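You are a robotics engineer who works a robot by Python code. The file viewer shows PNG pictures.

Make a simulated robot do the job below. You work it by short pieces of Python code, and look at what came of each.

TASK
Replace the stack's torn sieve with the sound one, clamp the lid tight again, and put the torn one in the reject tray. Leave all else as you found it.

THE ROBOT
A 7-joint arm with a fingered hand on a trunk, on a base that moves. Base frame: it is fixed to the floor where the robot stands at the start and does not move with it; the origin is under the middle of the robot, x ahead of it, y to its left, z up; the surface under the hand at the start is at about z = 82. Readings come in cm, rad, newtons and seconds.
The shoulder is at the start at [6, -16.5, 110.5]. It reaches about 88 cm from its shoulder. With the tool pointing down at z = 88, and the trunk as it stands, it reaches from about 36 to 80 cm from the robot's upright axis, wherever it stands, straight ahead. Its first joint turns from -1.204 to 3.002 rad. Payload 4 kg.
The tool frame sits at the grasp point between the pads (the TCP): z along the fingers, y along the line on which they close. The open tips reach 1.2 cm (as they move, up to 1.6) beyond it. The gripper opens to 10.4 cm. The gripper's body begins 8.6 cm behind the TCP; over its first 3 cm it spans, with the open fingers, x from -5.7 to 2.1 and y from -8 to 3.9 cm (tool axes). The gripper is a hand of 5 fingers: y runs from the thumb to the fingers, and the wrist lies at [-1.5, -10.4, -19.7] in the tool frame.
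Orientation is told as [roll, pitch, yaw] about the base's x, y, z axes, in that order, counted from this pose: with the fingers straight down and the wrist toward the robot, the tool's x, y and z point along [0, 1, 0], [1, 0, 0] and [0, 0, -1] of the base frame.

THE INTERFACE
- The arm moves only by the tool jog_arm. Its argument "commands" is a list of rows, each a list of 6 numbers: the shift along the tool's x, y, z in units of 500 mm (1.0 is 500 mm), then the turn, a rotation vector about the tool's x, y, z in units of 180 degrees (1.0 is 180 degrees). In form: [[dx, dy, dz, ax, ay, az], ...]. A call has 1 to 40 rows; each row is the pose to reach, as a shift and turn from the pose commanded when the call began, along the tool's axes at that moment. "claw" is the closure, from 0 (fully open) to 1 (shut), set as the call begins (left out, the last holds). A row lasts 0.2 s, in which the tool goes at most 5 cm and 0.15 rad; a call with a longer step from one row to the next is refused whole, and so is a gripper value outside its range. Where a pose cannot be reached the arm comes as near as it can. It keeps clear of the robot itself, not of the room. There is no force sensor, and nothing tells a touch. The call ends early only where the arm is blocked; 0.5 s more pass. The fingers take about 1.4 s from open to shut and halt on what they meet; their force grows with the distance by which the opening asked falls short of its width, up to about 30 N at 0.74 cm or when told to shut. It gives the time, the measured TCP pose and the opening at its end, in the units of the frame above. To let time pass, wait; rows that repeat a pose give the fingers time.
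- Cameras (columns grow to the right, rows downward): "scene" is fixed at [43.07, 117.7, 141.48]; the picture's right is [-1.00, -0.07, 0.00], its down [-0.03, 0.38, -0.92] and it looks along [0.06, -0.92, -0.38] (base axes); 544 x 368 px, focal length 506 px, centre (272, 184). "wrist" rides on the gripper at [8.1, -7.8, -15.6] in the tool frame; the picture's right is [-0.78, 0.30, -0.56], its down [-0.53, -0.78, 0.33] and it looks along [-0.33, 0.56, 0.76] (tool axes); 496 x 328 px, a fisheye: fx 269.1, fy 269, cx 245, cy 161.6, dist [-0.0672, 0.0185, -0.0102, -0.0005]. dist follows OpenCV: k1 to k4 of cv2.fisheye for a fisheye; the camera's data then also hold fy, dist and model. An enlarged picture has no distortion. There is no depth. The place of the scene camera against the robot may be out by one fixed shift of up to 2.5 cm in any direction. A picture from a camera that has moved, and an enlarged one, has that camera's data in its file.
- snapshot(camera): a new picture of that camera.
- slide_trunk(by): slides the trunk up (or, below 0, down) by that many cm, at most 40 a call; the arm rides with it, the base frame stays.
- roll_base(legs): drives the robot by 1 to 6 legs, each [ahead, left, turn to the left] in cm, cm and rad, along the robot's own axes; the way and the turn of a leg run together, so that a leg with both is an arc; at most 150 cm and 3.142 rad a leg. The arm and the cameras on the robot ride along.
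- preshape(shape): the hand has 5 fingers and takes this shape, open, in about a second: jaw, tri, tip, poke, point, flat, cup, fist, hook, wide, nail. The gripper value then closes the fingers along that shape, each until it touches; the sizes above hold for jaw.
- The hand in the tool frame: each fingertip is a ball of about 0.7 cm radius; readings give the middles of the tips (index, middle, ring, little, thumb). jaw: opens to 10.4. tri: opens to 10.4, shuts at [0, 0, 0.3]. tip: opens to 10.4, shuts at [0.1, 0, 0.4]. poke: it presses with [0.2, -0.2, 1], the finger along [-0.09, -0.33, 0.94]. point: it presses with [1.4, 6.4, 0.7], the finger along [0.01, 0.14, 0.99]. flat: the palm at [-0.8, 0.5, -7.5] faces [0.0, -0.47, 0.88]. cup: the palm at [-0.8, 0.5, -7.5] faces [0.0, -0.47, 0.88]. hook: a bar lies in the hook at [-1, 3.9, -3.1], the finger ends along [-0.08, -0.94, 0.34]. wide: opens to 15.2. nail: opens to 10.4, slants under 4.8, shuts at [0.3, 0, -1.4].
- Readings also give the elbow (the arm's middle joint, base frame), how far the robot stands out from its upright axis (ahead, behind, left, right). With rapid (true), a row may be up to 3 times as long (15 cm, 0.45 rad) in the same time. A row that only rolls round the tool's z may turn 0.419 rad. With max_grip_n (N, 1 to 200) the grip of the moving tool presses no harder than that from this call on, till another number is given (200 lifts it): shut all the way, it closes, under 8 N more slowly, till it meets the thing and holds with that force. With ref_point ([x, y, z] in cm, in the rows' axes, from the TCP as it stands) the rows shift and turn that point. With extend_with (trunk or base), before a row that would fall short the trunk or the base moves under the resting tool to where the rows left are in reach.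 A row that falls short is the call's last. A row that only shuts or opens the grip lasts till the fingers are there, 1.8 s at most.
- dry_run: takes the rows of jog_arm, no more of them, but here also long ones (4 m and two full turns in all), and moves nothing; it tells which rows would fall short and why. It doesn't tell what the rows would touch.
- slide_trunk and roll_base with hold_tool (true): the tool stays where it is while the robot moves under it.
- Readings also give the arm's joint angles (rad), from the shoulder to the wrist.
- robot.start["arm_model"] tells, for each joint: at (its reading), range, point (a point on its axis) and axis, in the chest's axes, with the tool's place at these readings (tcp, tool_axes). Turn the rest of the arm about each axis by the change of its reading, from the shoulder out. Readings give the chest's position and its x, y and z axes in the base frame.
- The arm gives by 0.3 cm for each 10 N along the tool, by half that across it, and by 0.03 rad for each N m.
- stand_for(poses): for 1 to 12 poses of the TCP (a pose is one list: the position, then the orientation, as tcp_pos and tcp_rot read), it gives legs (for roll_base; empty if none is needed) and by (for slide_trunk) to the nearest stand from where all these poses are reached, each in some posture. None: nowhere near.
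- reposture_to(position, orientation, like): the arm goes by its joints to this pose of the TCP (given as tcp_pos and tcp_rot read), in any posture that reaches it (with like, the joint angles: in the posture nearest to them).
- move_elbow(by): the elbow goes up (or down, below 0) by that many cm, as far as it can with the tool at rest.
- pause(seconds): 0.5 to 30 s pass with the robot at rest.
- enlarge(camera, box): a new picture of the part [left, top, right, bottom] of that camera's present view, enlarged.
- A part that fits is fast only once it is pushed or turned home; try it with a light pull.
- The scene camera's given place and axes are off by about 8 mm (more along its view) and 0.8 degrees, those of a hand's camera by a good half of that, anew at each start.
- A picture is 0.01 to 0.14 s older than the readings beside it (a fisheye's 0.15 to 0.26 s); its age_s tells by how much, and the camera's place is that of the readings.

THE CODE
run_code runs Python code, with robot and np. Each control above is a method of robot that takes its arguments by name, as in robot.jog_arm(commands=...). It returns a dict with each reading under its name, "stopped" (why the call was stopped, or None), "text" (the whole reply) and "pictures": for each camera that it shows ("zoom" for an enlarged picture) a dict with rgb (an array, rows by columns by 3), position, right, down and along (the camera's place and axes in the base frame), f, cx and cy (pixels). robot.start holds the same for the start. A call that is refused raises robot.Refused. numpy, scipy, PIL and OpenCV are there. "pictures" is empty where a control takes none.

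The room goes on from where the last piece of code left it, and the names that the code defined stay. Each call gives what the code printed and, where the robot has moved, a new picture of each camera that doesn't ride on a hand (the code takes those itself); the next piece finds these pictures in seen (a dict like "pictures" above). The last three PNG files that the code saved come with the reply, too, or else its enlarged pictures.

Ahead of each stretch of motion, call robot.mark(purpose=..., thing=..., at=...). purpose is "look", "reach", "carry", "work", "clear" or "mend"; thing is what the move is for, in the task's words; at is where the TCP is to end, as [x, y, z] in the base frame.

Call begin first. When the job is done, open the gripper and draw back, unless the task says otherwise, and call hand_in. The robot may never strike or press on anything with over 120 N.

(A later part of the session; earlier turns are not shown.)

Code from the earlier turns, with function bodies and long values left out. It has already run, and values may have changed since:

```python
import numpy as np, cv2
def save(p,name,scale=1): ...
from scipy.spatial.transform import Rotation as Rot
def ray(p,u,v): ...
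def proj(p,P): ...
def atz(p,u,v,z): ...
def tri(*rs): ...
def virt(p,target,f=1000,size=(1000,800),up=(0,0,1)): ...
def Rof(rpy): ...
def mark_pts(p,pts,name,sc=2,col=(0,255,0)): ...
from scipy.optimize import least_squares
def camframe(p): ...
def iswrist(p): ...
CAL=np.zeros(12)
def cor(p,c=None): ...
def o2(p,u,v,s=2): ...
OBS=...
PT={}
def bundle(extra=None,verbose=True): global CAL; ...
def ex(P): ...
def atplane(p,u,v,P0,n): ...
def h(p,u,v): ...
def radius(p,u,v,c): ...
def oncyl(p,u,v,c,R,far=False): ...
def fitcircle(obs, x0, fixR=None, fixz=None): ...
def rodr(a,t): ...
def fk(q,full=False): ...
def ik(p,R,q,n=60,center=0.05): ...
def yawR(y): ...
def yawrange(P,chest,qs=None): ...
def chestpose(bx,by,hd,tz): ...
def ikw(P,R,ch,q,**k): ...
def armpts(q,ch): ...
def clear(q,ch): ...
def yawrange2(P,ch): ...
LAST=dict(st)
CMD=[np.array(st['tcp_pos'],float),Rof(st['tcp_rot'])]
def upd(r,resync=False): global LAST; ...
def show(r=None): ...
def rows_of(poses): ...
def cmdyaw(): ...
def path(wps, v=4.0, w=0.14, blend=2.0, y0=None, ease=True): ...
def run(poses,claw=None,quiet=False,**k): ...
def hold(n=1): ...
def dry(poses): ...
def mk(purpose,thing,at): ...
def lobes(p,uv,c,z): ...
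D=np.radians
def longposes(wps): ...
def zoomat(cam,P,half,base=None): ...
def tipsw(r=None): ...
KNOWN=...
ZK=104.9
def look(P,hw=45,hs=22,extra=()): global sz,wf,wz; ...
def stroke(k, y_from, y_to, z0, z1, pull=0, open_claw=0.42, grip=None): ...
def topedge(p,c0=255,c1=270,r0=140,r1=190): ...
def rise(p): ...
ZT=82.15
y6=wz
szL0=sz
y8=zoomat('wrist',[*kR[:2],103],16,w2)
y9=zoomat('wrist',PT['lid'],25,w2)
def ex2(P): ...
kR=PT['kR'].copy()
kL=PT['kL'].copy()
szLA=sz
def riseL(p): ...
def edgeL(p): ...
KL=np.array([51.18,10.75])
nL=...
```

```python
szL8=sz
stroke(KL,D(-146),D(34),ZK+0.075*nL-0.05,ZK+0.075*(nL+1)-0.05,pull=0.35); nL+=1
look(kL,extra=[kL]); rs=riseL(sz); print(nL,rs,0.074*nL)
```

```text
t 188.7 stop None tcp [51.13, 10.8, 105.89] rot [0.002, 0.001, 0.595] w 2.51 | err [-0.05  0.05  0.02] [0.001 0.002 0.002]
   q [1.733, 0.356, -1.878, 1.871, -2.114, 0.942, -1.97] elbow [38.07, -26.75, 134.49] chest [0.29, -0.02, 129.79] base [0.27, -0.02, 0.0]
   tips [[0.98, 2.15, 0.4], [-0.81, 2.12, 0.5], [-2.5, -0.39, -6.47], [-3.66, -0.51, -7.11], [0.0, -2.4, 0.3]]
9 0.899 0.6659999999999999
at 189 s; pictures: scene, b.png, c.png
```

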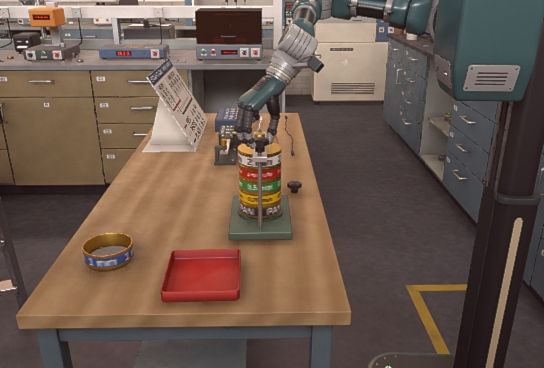

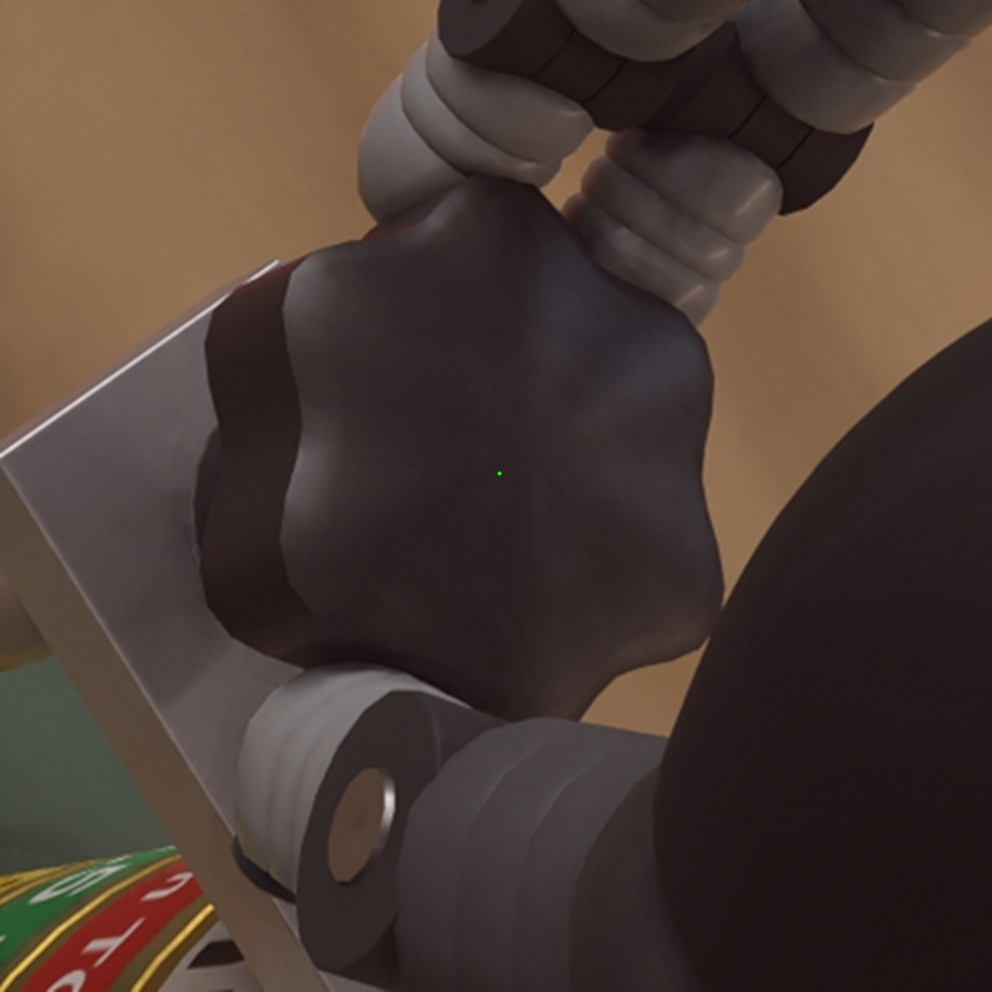

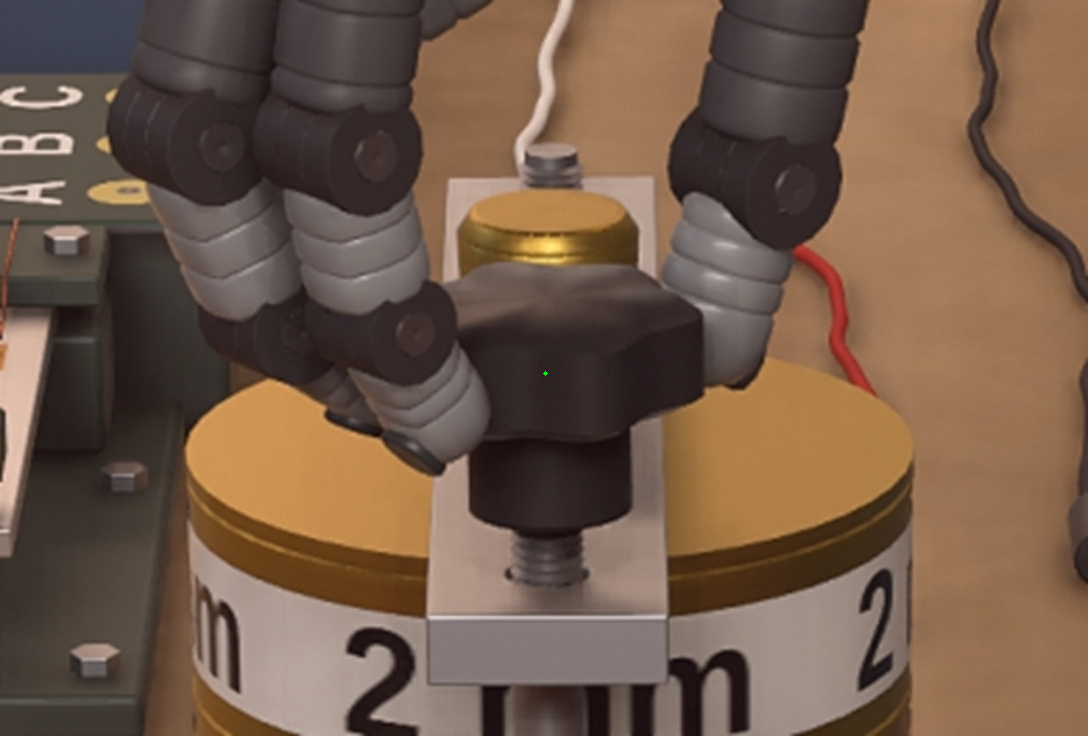

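```python
KL_free=dict(cmd=CMD[0].copy(),meas=np.array(LAST['tcp_pos']),rise=0.92); wzLfree=wz; szLfree=sz
PL=np.array([43.5,20.5]); p=CMD[0].copy()
ps=[(p+[0,0,0.8],CMD[1].copy())]+path([[p[0],p[1],109.5,D(34)],[*PL,108,D(34)],[*PL,85.2,D(34)]],v=4,blend=2.0)+[(np.array([*PL,z]),yawR(D(34))) for z in (84.8,84.45)]
r=dry(ps)
if 'every row is in reach' in r['text']:
    mk('carry','left clamp knob',[*PL,84.45]); run(ps); look([*PL,84],extra=[[*PL,ZT]])
```

```text
every row is in reach
fingertips at the last pose, as now bent (base frame): [[44.7, 22.6, 84.1], [45.8, 21.1, 84.1], [44.6, 18.3, 91.0], [45.2, 17.2, 91.6], [41.6, 19.2, 84.2]]
t 192.6 stop None tcp [43.5, 20.5, 84.52] rot [0.002, 0.001, 0.595] w 2.5 | err [0.   0.   0.07] [0.001 0.002 0.002]
   q [1.314, -0.016, -2.101, 1.59, -2.634, 0.934, -1.557] elbow [38.54, -14.23, 120.39] chest [0.4, -0.1, 129.71] base [0.27, -0.02, 0.0]
   tips [[0.98, 2.15, 0.4], [-0.81, 2.12, 0.5], [-2.5, -0.39, -6.47], [-3.66, -0.51, -7.11], [0.16, -2.4, 0.33]]
at 193 s; pictures: scene, b.png, c.png
```

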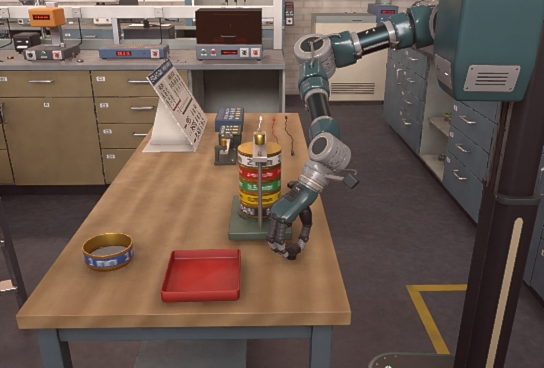

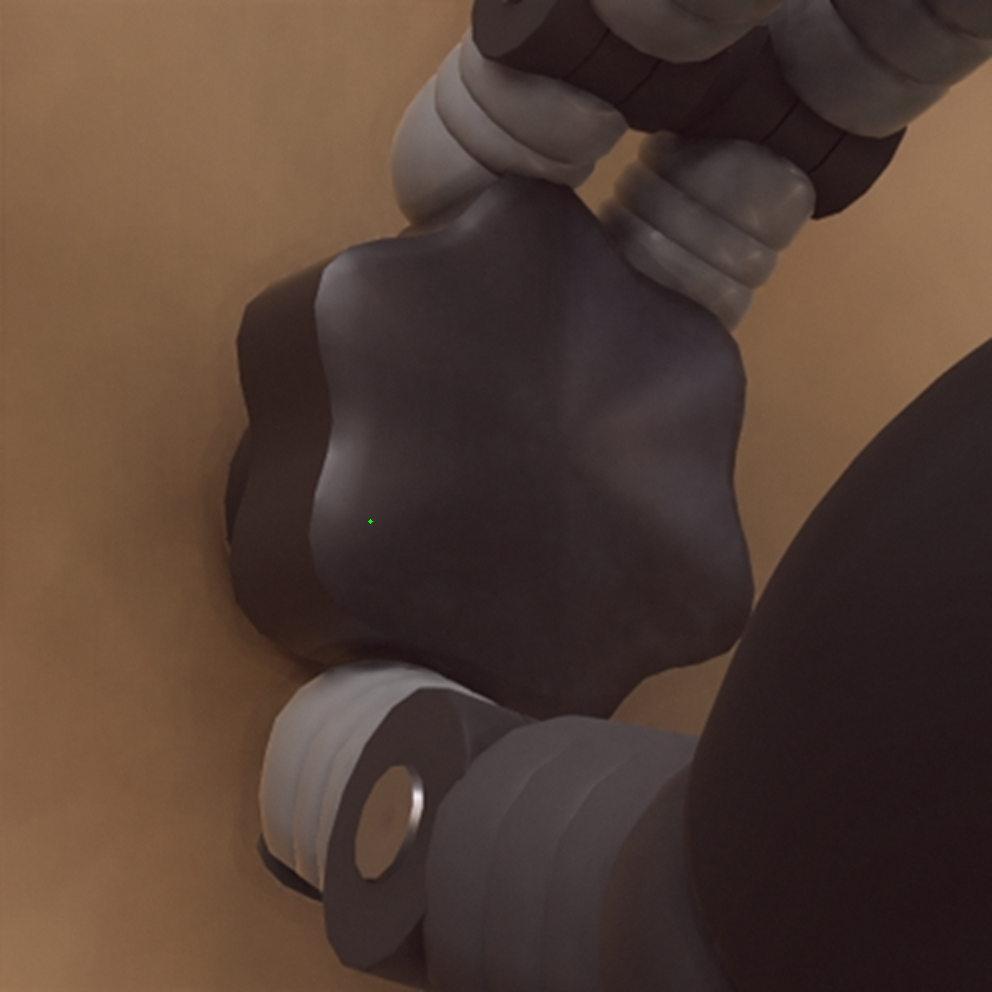

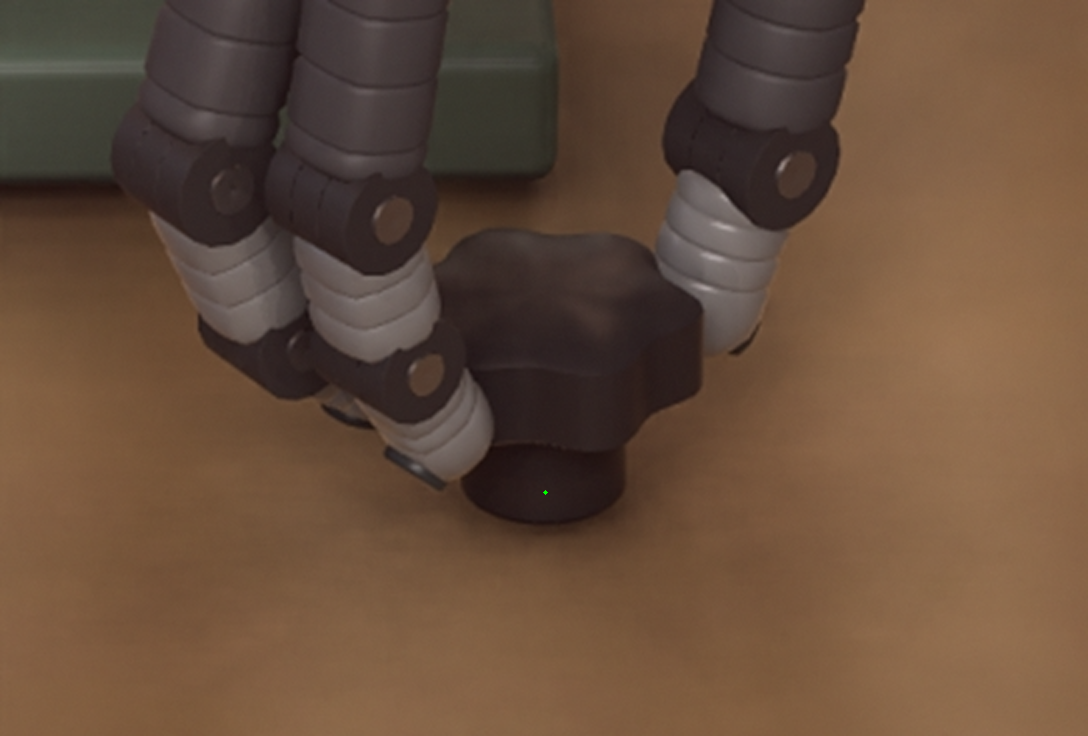

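```python
mk('clear','left clamp knob',[*PL,92])
run([(np.array([*PL,84.38]),CMD[1].copy())],claw=0.42,quiet=True)
C=np.array([51.83,2.36]); YAW=D(4.1)
mk('reach','lid',[*C,104.35])
ps=path([[*PL,100,D(34)],[44,19,110,D(28)],[C[0],C[1]-0.05,109.5,YAW]],v=4.2,blend=2.5)
run(ps)
look([*C,104],hw=60,hs=30,extra=[PT['lid'],PT['pR'],PT['bR1'],PT['bR2'],PT['bL1'],PT['bL2']]); w3=wf; y10=wz; mark_pts(cor(wf),[PT['lid'],PT['pR'],PT['bR1'],PT['bR2'],PT['bL1'],PT['bL2']],'a.png')
```

```text
t 198.0 stop None tcp [51.92, 2.37, 109.67] rot [-0.003, 0.001, 0.072] w 5.96 | err [0.09 0.06 0.17] [-0.003  0.001  0.   ]
   q [1.829, 0.473, -1.862, 2.0, -2.098, 1.278, -1.553] elbow [36.21, -30.2, 137.18] chest [0.49, -0.14, 129.77] base [0.27, -0.02, 0.0]
   tips [[0.94, 3.71, 0.42], [-0.84, 3.85, 0.48], [-2.54, -0.67, -5.51], [-3.56, -0.87, -6.21], [0.1, -3.77, 0.23]]
at 198 s; pictures: scene, b.png, c.png, a.png
```

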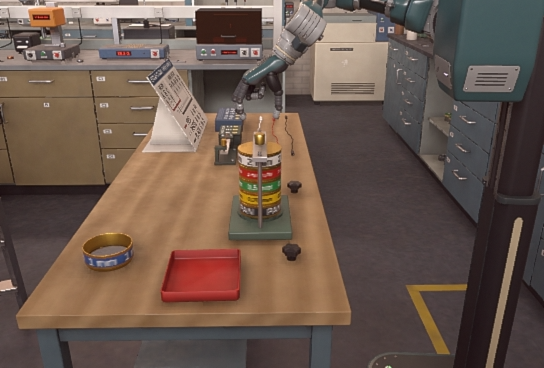

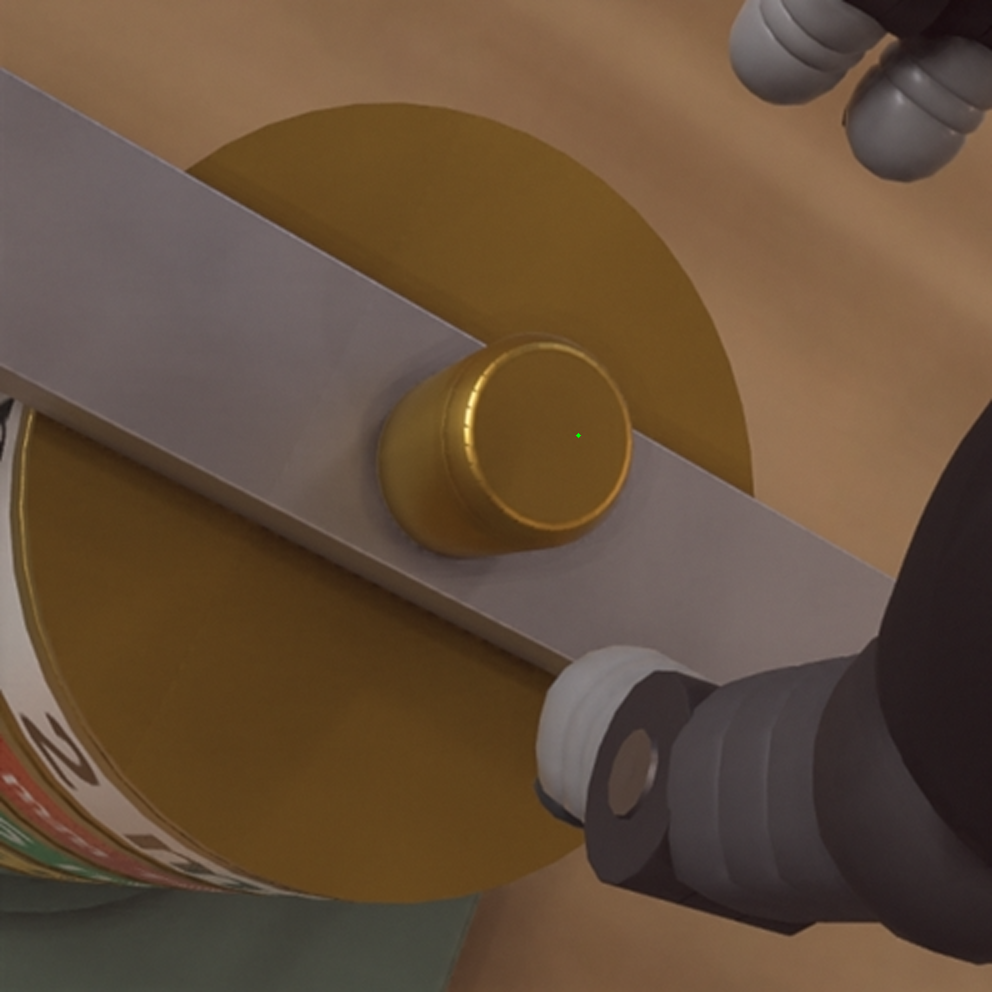

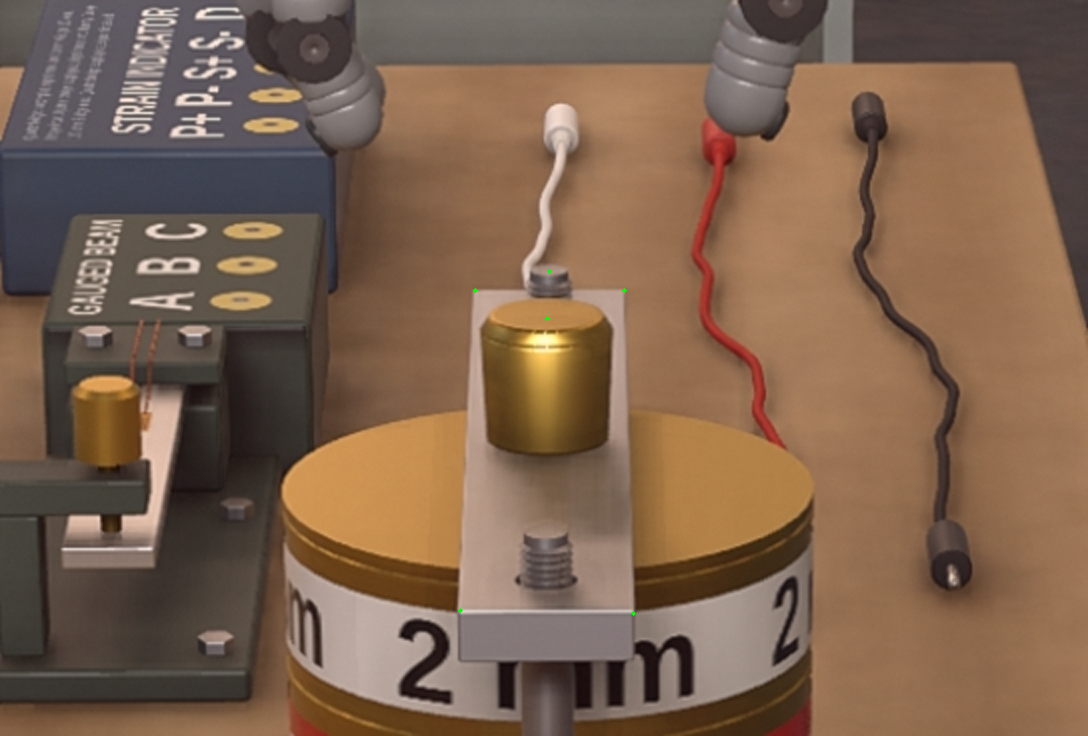

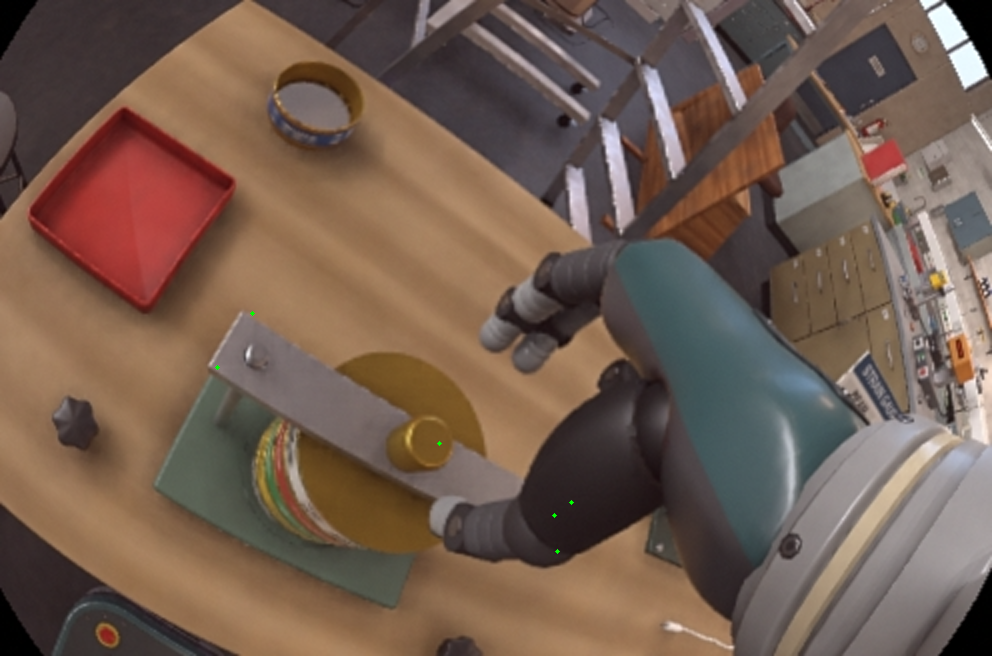

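```python
szP=sz; tips3=tipsw()
y11=zoomat('wrist',[51.2,11,103],24,w3); mark_pts(cor(y11),[PT['bL1'],PT['bL2'],[51.2,10.8,103.56]],'a.png')
y12=zoomat('wrist',[83.4,23.2,85],32,w3); mark_pts(cor(y12),[[83.4+5.2*np.cos(a),23.2+5.2*np.sin(a),86] for a in np.arange(0,6.28,0.3)],'b.png')
y13=zoomat('wrist',[45,13,84.4],22,w3); save(y13,'c.png',2)
```

```text
at 198 s; pictures: a.png, b.png, c.png
```

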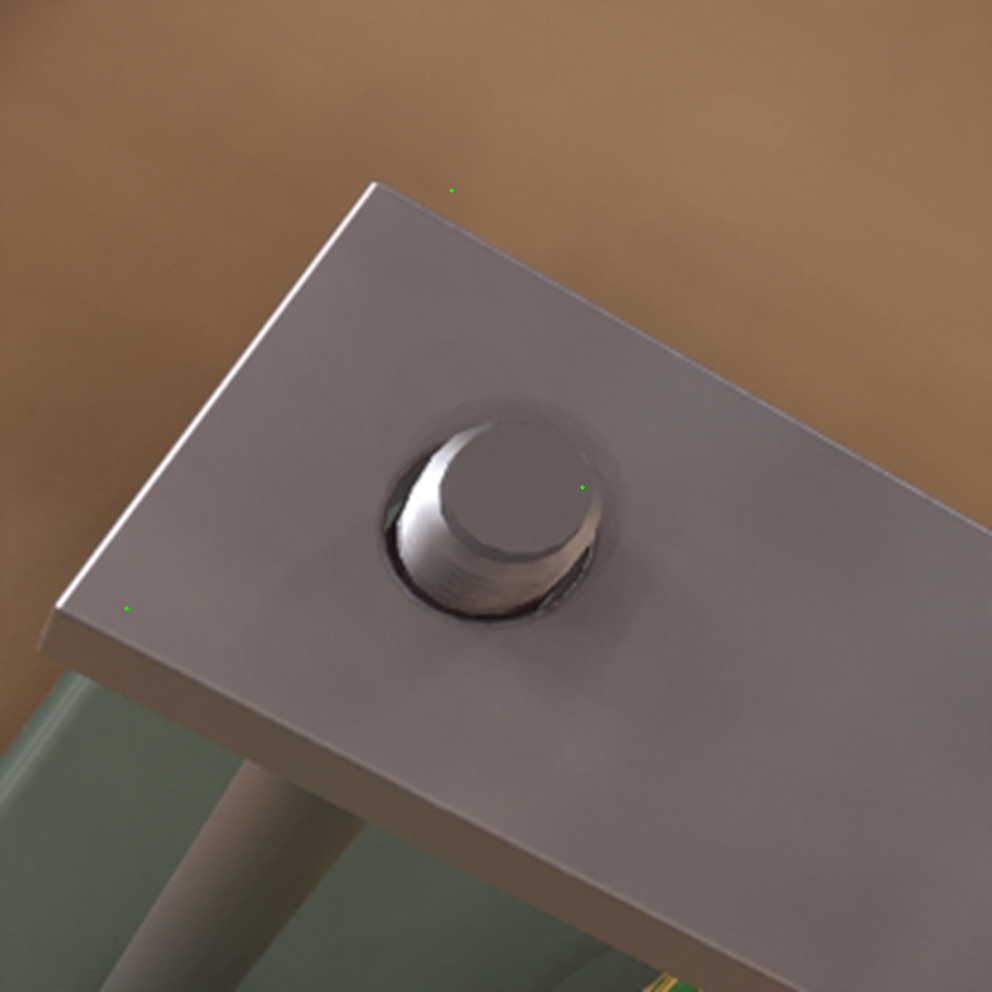

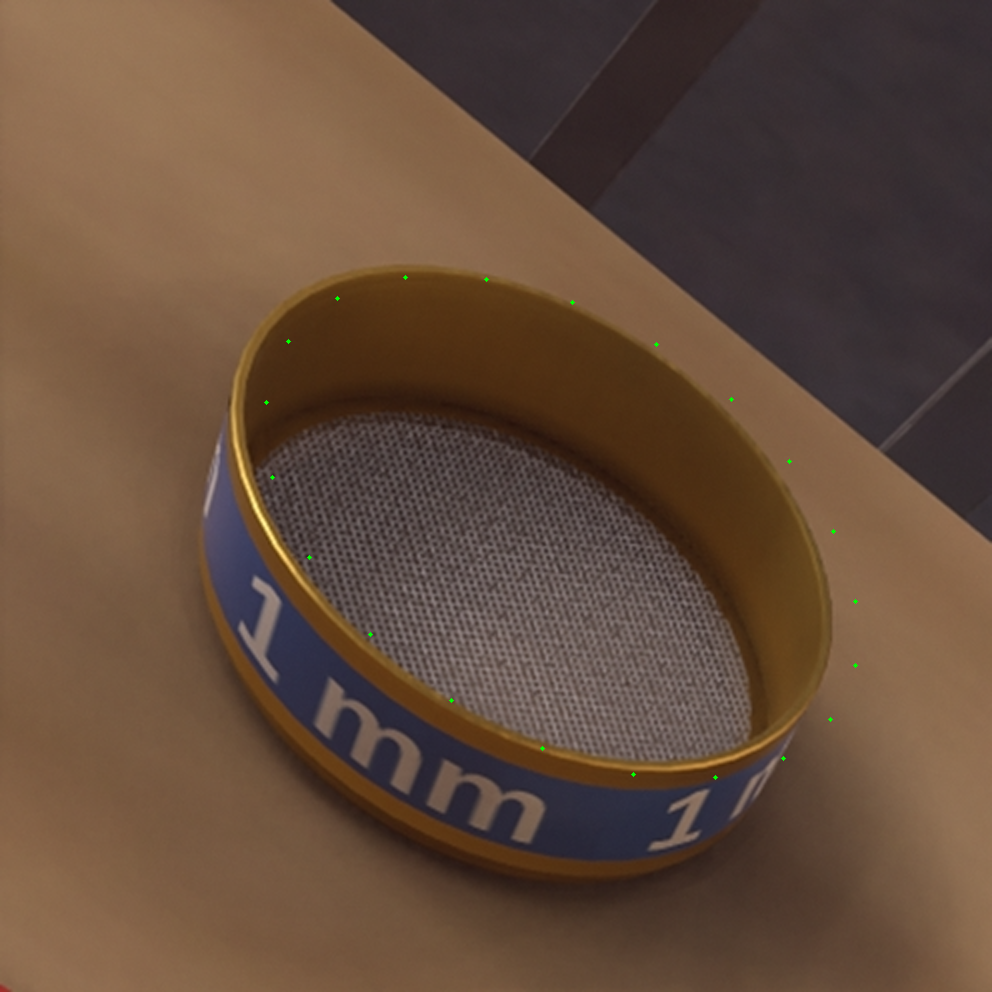

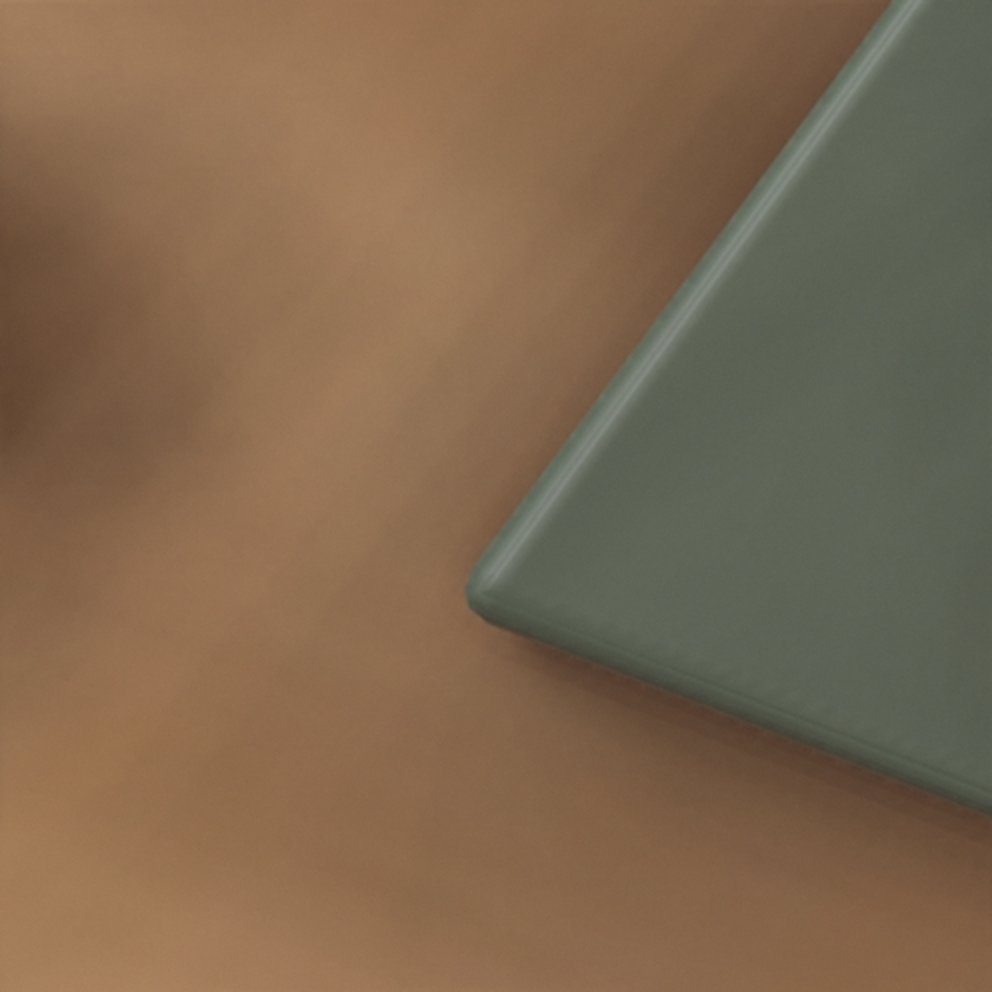

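```python
OBS['lid'].append(o2(y10,551,435,3)); OBS['bL1'].append(o2(y11,58,605,3)); OBS['bL2'].append(o2(y11,376,182,3))
OBS['pL']=[o2(y11,518,488,3),o2(szP,545,533,2)]
KNOWN+=[(tips3[0],o2(y10,787,46,6)),(tips3[1],o2(y10,904,122,6))]
VIEW={}
def vkey(p): return tuple(np.round(p['position'],2))
def corv(p,c=None,dv=None):
    q=cor(p,c)
    if iswrist(p):
        dv=VIEW.get(vkey(p),np.zeros(6)) if dv is None else dv
        F=camframe(q); Rv=Rot.from_rotvec(dv[3:]).as_matrix()
        piv=q['position']+F[:,2]*18
        q['position']=piv+Rv@(q['position']-piv)+dv[:3]; q['right'],q['down'],q['along']=(Rv@F).T
    return q
def bundle2(extra=None):
    global CAL
    names=list(OBS); keys=sorted({vkey(p) for n in names for p,*_ in OBS[n] if iswrist(p)}); nv=len(keys)
    x0=np.concatenate([CAL,np.zeros(6*nv)]+[tri(*[ray(cor(p),u,v) for p,u,v,s in OBS[n]])[0] for n in names])
    def res(x):
        c=x[:12];V=dict(zip(keys,x[12:12+6*nv].reshape(-1,6)));P=dict(zip(names,x[12+6*nv:].reshape(-1,3)))
        out=[c[:3]/1.6,c[3:6]/0.009,c[6:9]/[0.3,0.3,0.6],c[9:12]/0.005]+[v/[0.09,0.09,0.09,0.0025,0.0025,0.0025] for v in V.values()]
        for n in names:
            for p,u,v,s in OBS[n]:
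                out.append((proj(corv(p,c,V.get(vkey(p))),P[n])-[u,v])/np.hypot(s,p['f']*0.0002))
        for X,(p,u,v,s) in KNOWN:
            s2=np.hypot(s,p['f']*0.1/np.linalg.norm(X-p['position']))
            out.append((proj(cor(p,c),X)-[u,v])/s2)
        if extra: out.append(extra(P))
        return np.concatenate(out)
    sol=least_squares(res,x0,loss='soft_l1',x_scale='jac'); CAL=sol.x[:12].copy()
    for i,k in enumerate(keys): VIEW[k]=sol.x[12+6*i:18+6*i].copy(); print(k,VIEW[k].round(3))
    for i,n in enumerate(names):
        PT[n]=sol.x[12+6*nv+3*i:15+6*nv+3*i].copy(); print(n,PT[n].round(2),tri(*[ray(corv(p),u,v) for p,u,v,s in OBS[n]])[1])
    print('cal',CAL.round(4),'cost',sol.cost,len(sol.fun))
def ex3(P): return np.concatenate([ex2(P),(P['pL']-P['kL'])[:2]/0.05,[(P['pL'][2]-P['pR'][2])/0.03,(P['bL2'][2]-P['bL1'][2])/0.03,(P['tabc'][2]-82.15)/0.3],(P['pR'][:2]-[52.42,-6.13])/0.12,(P['pL'][:2]-[51.1,10.85])/0.15])
bundle2(ex3)
```

```text
(np.float64(34.08), np.float64(-16.69), np.float64(132.84)) [-0.015  0.037 -0.046  0.     0.001  0.001]
(np.float64(43.45), np.float64(10.1), np.float64(125.24)) [ 0.063 -0.166  0.01  -0.    -0.    -0.   ]
(np.float64(61.96), np.float64(8.5), np.float64(125.67)) [ 0.01   0.068  0.05  -0.     0.     0.   ]
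(np.float64(63.3), np.float64(-8.41), np.float64(126.62)) [ 0.05  -0.032  0.016 -0.    -0.     0.   ]
kR [ 52.41  -6.07 105.46] [0.04, 0.03, 0.05]
kL [ 51.09  10.84 105.47] [0.12, 0.11, 0.05]
lid [ 51.76   2.4  105.1 ] [0.02, 0.01, 0.01, 0.01, 0.01]
bR1 [ 50.98  -7.87 102.65] [0.01, 0.01, 0.01]
bR2 [ 54.12  -7.59 102.66] [0.02, 0.02, 0.02, 0.01]
bL1 [ 49.4   12.39 102.65] [0.02, 0.01, 0.01]
tabc [93.3  43.81 81.9 ] [0.17, 0.17]
base1 [45.27 -8.98 84.38] [0.03, 0.07, 0.06]
base2 [59.92 -7.8  84.39] [0.02, 0.02, 0.03]
tr1 [67.6  38.36 84.56] [0.12, 0.12]
tr2 [53.07 36.68 84.55] [0.16, 0.16]
tr3 [69.28 23.14 84.6 ] [0.01, 0.01]
bL2 [ 52.51  12.63 102.66] [0.01, 0.01, 0.01]
pR [ 52.42  -6.07 103.56] [0.0, 0.0]
pL [ 51.09  10.85 103.56] [0.01, 0.01]
cal [ 1.0446  1.4128  0.7412  0.001   0.0081  0.0011 -0.0164 -0.2011 -0.9759  0.0035 -0.0062 -0.0037] cost 16.219978458200274 167
at 198 s; pictures: none, as the robot has not moved
```

```python
C=np.array([51.76,2.39]); YAW=D(4.4)
run(path([[C[0],C[1],104.35,YAW]],v=3),claw=0.5)
run(hold(1),claw=1.0)
def lookL(save_=True):
    global wf,wa,wb,sz
    wf=robot.snapshot(camera='wrist')['pictures']['wrist']
    wa=robot.enlarge(camera='wrist',box=[90,135,160,205])['pictures']['zoom']
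    wb=robot.enlarge(camera='wrist',box=[150,140,290,280])['pictures']['zoom']
    sz=robot.enlarge(camera='scene',box=[222,118,298,170])['pictures']['zoom']
    if save_: save(wa,'a.png',2);save(wb,'b.png',2);save(sz,'c.png',2)
    return dict(wf=wf,wa=wa,wb=wb,sz=sz,r=LAST,cmd=CMD[0].copy())
Lid0=lookL()
```

```text
t 199.0 stop None tcp [51.75, 2.52, 104.59] rot [-0.003, -0.006, 0.081] w 5.18 | err [-0.01  0.13  0.24] [-0.003 -0.006  0.004]
   q [1.735, 0.457, -1.923, 1.993, -2.238, 1.241, -1.492] elbow [36.92, -29.83, 133.74] chest [0.48, -0.16, 129.77] base [0.27, -0.02, 0.0]
   tips [[0.91, 3.28, 0.43], [-0.91, 3.31, 0.42], [-2.54, -0.67, -5.51], [-3.69, -0.73, -6.25], [0.01, -3.43, 0.28]]
t 200.9 stop None tcp [51.69, 2.41, 104.51] rot [-0.003, -0.006, 0.081] w 1.76 | err [-0.07  0.02  0.16] [-0.003 -0.006  0.004]
   q [1.735, 0.457, -1.922, 1.993, -2.238, 1.241, -1.491] elbow [36.92, -29.83, 133.74] chest [0.53, -0.13, 129.77] base [0.27, -0.02, 0.0]
   tips [[0.93, 1.3, 0.41], [-1.02, 1.42, 0.27], [-2.51, -0.68, -5.78], [-3.65, -0.73, -6.43], [0.12, -1.87, 0.31]]
at 201 s; pictures: scene, a.png, b.png, c.png
```

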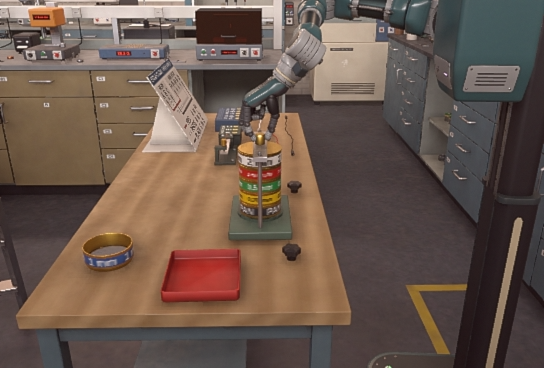

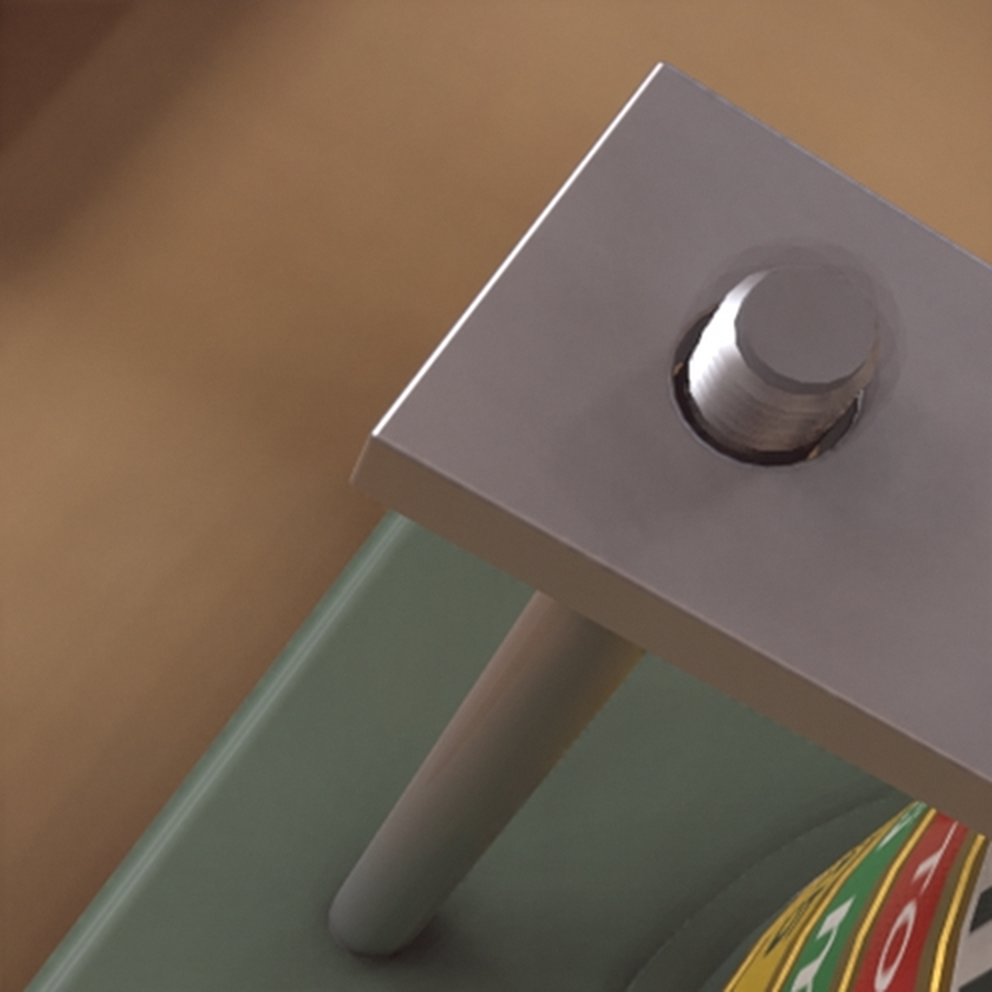

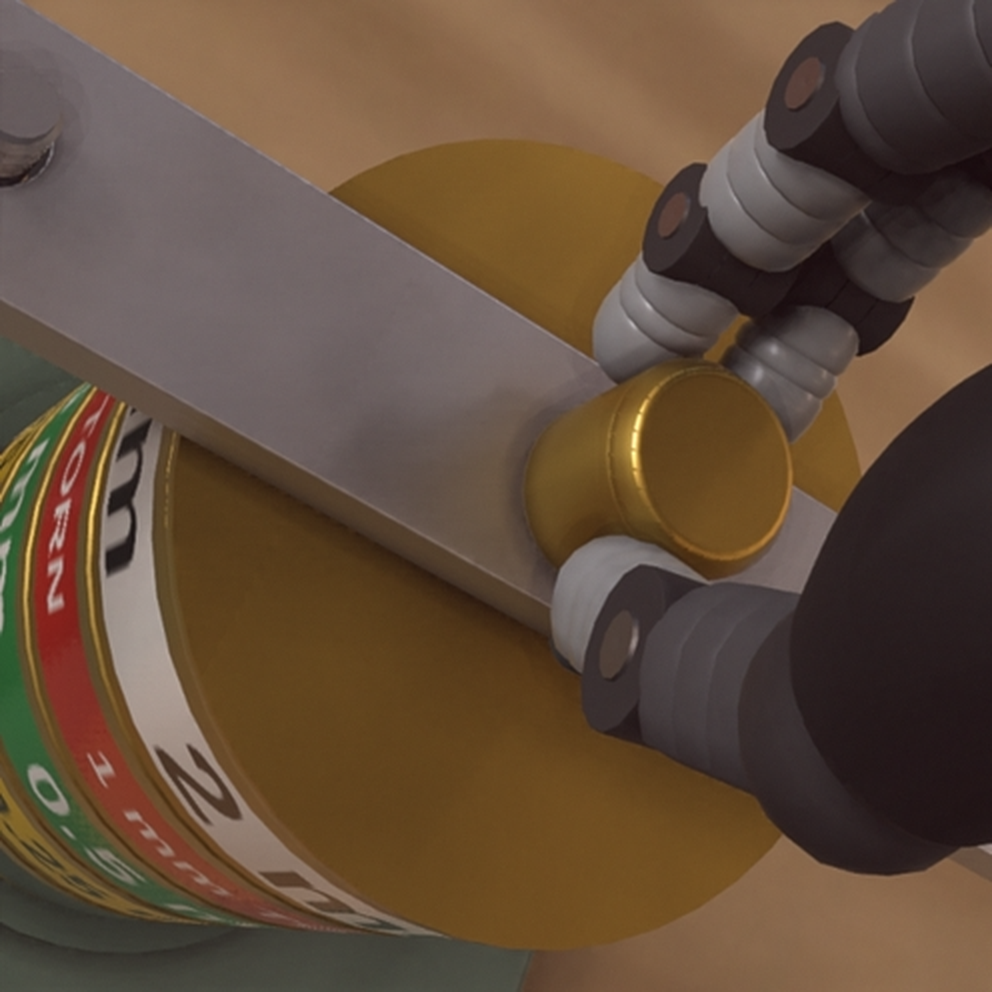

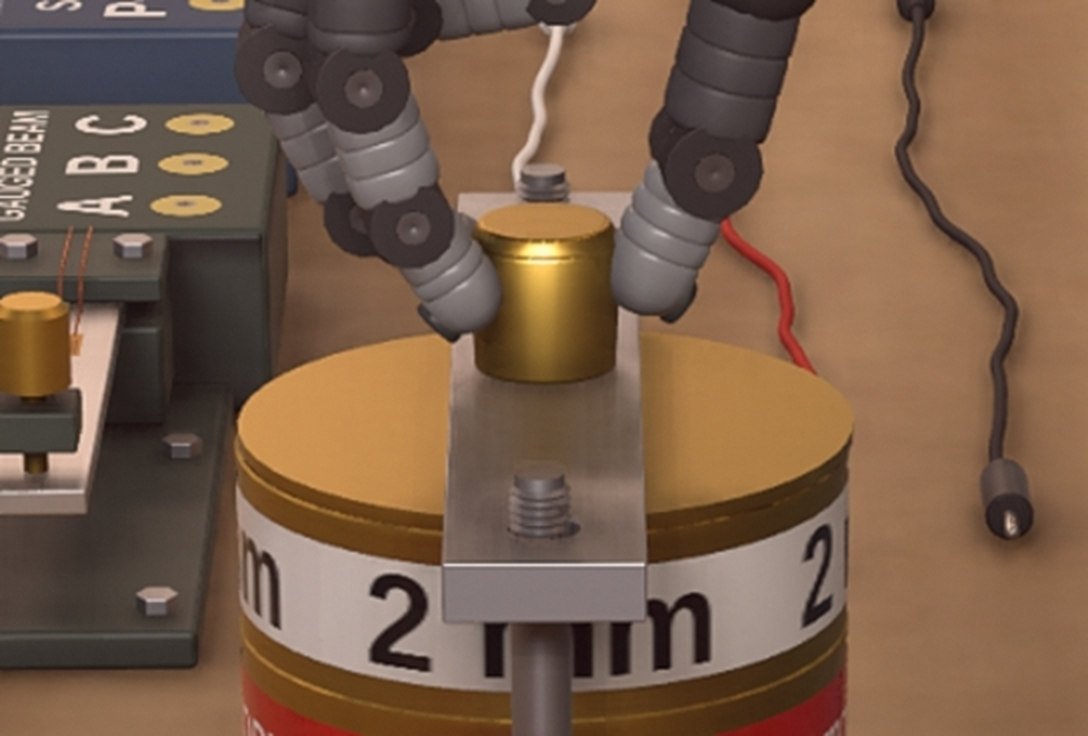

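```python
PLID=np.array([55.0,-24.5])
mk('carry','lid',[*PLID,86])
p=CMD[0].copy()
run([(p+[0.12,0.01,dz],CMD[1].copy()) for dz in (0.15,0.6,1.2,1.9,2.6)])
Lid1=lookL()
```

```text
t 202.6 stop None tcp [51.84, 2.62, 107.07] rot [-0.002, -0.003, 0.077] w 1.19 | err [-0.04  0.22  0.12] [-0.002 -0.003  0.   ]
   q [1.778, 0.468, -1.888, 1.998, -2.169, 1.258, -1.525] elbow [36.94, -30.12, 135.65] chest [0.54, -0.16, 129.76] base [0.27, -0.02, 0.0]
   tips [[1.11, 1.02, 0.34], [-0.74, 1.47, 0.43], [-2.53, -0.59, -6.58], [-3.65, -0.6, -7.05], [-0.11, -1.69, 0.32]]
at 203 s; pictures: scene, a.png, b.png, c.png
```

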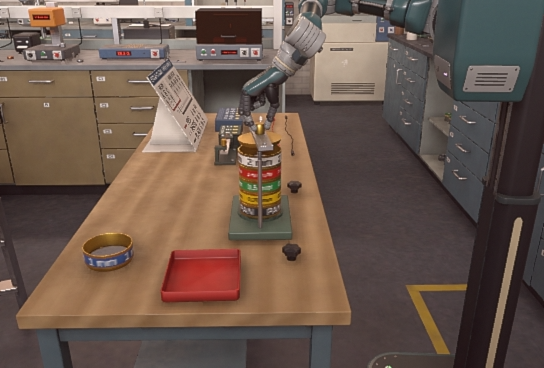

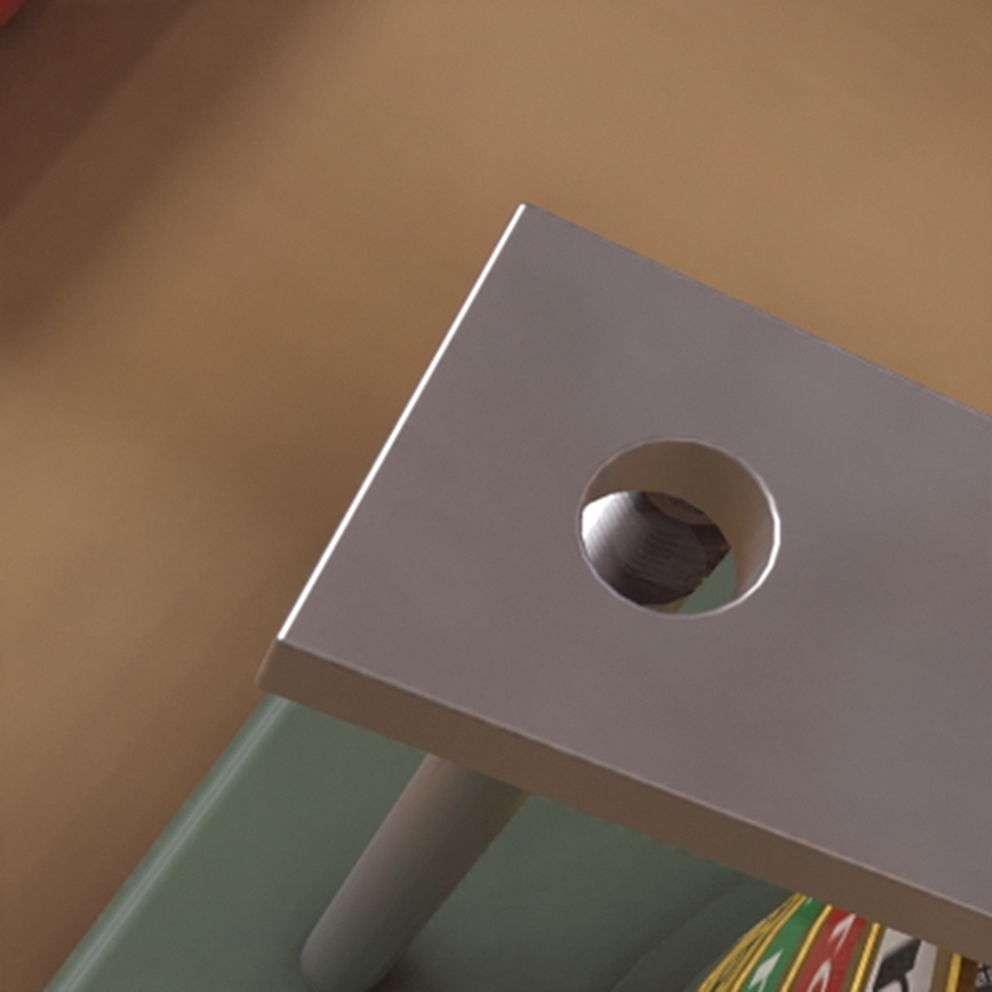

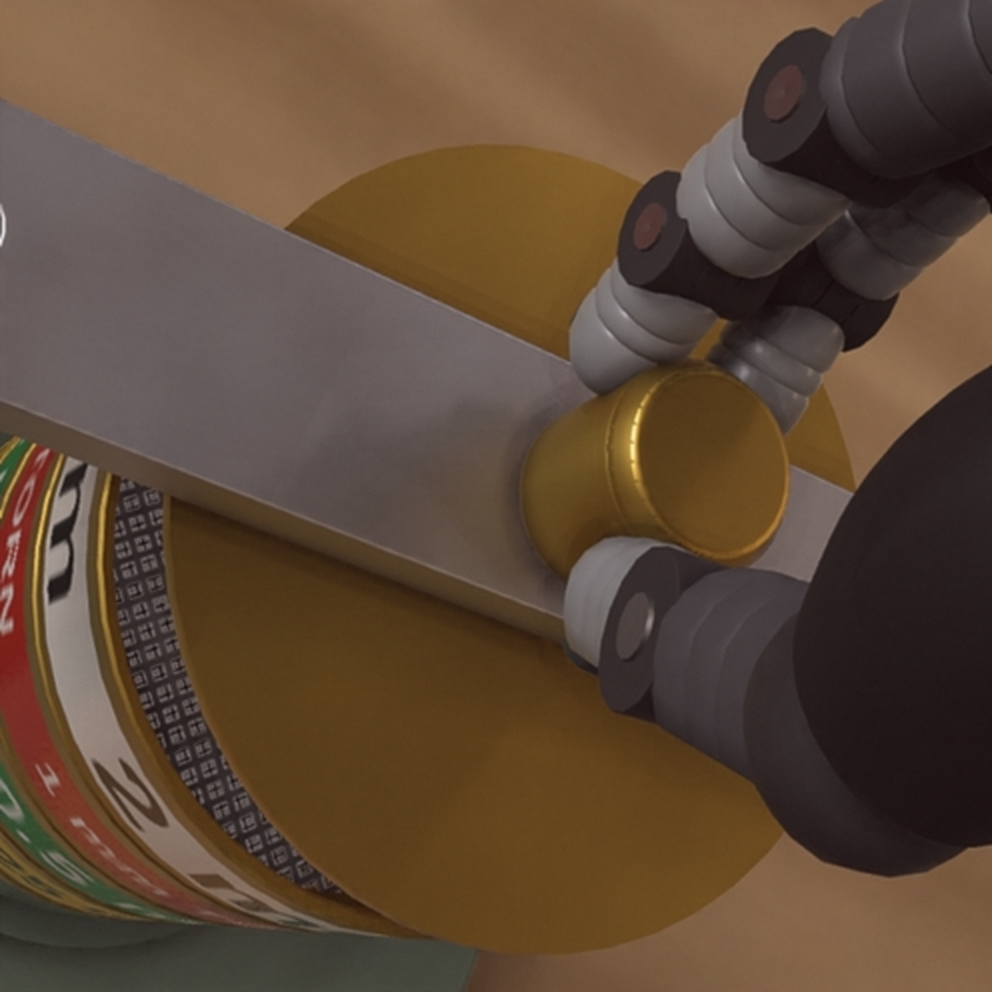

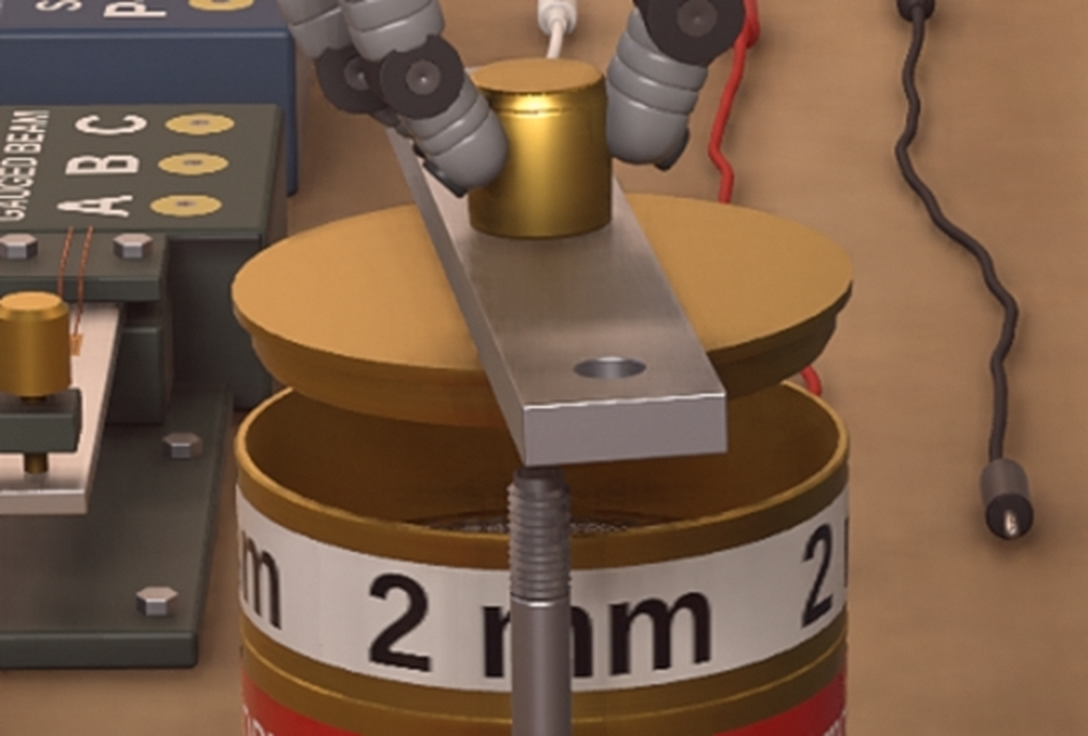

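```python
p=CMD[0].copy()
ps=path([[p[0],p[1],111,YAW],[*PLID,110,D(0)],[*PLID,86.8,D(0)]],v=3.5,blend=2.0)
r=dry(ps)
if 'every row is in reach' in r['text']:
    run(ps); Lid2=lookL(); sz=zoomat('scene',[*PLID,86],40); save(sz,'c.png',2)
```

```text
every row is in reach
fingertips at the last pose, as now bent (base frame): [[56.1, -23.3, 86.6], [56.5, -25.2, 86.6], [54.5, -26.9, 93.5], [54.4, -28.1, 94.0], [53.3, -24.5, 86.7]]
t 206.7 stop None tcp [55.04, -24.47, 87.1] rot [0.003, -0.003, 0.0] w 0.0 | err [0.04 0.03 0.3 ] [ 0.003 -0.003  0.   ]
   q [1.412, 0.993, -2.068, 1.751, -2.615, 0.682, -1.717] elbow [25.42, -43.77, 125.45] chest [0.27, -0.53, 129.33] base [0.27, -0.02, 0.0]
   tips [[1.08, 0.31, 0.28], [-1.0, 0.13, 0.22], [-2.56, -0.75, -6.1], [-3.57, -0.85, -6.69], [0.08, 0.28, 0.03]]
at 207 s; pictures: scene, a.png, b.png, c.png
```

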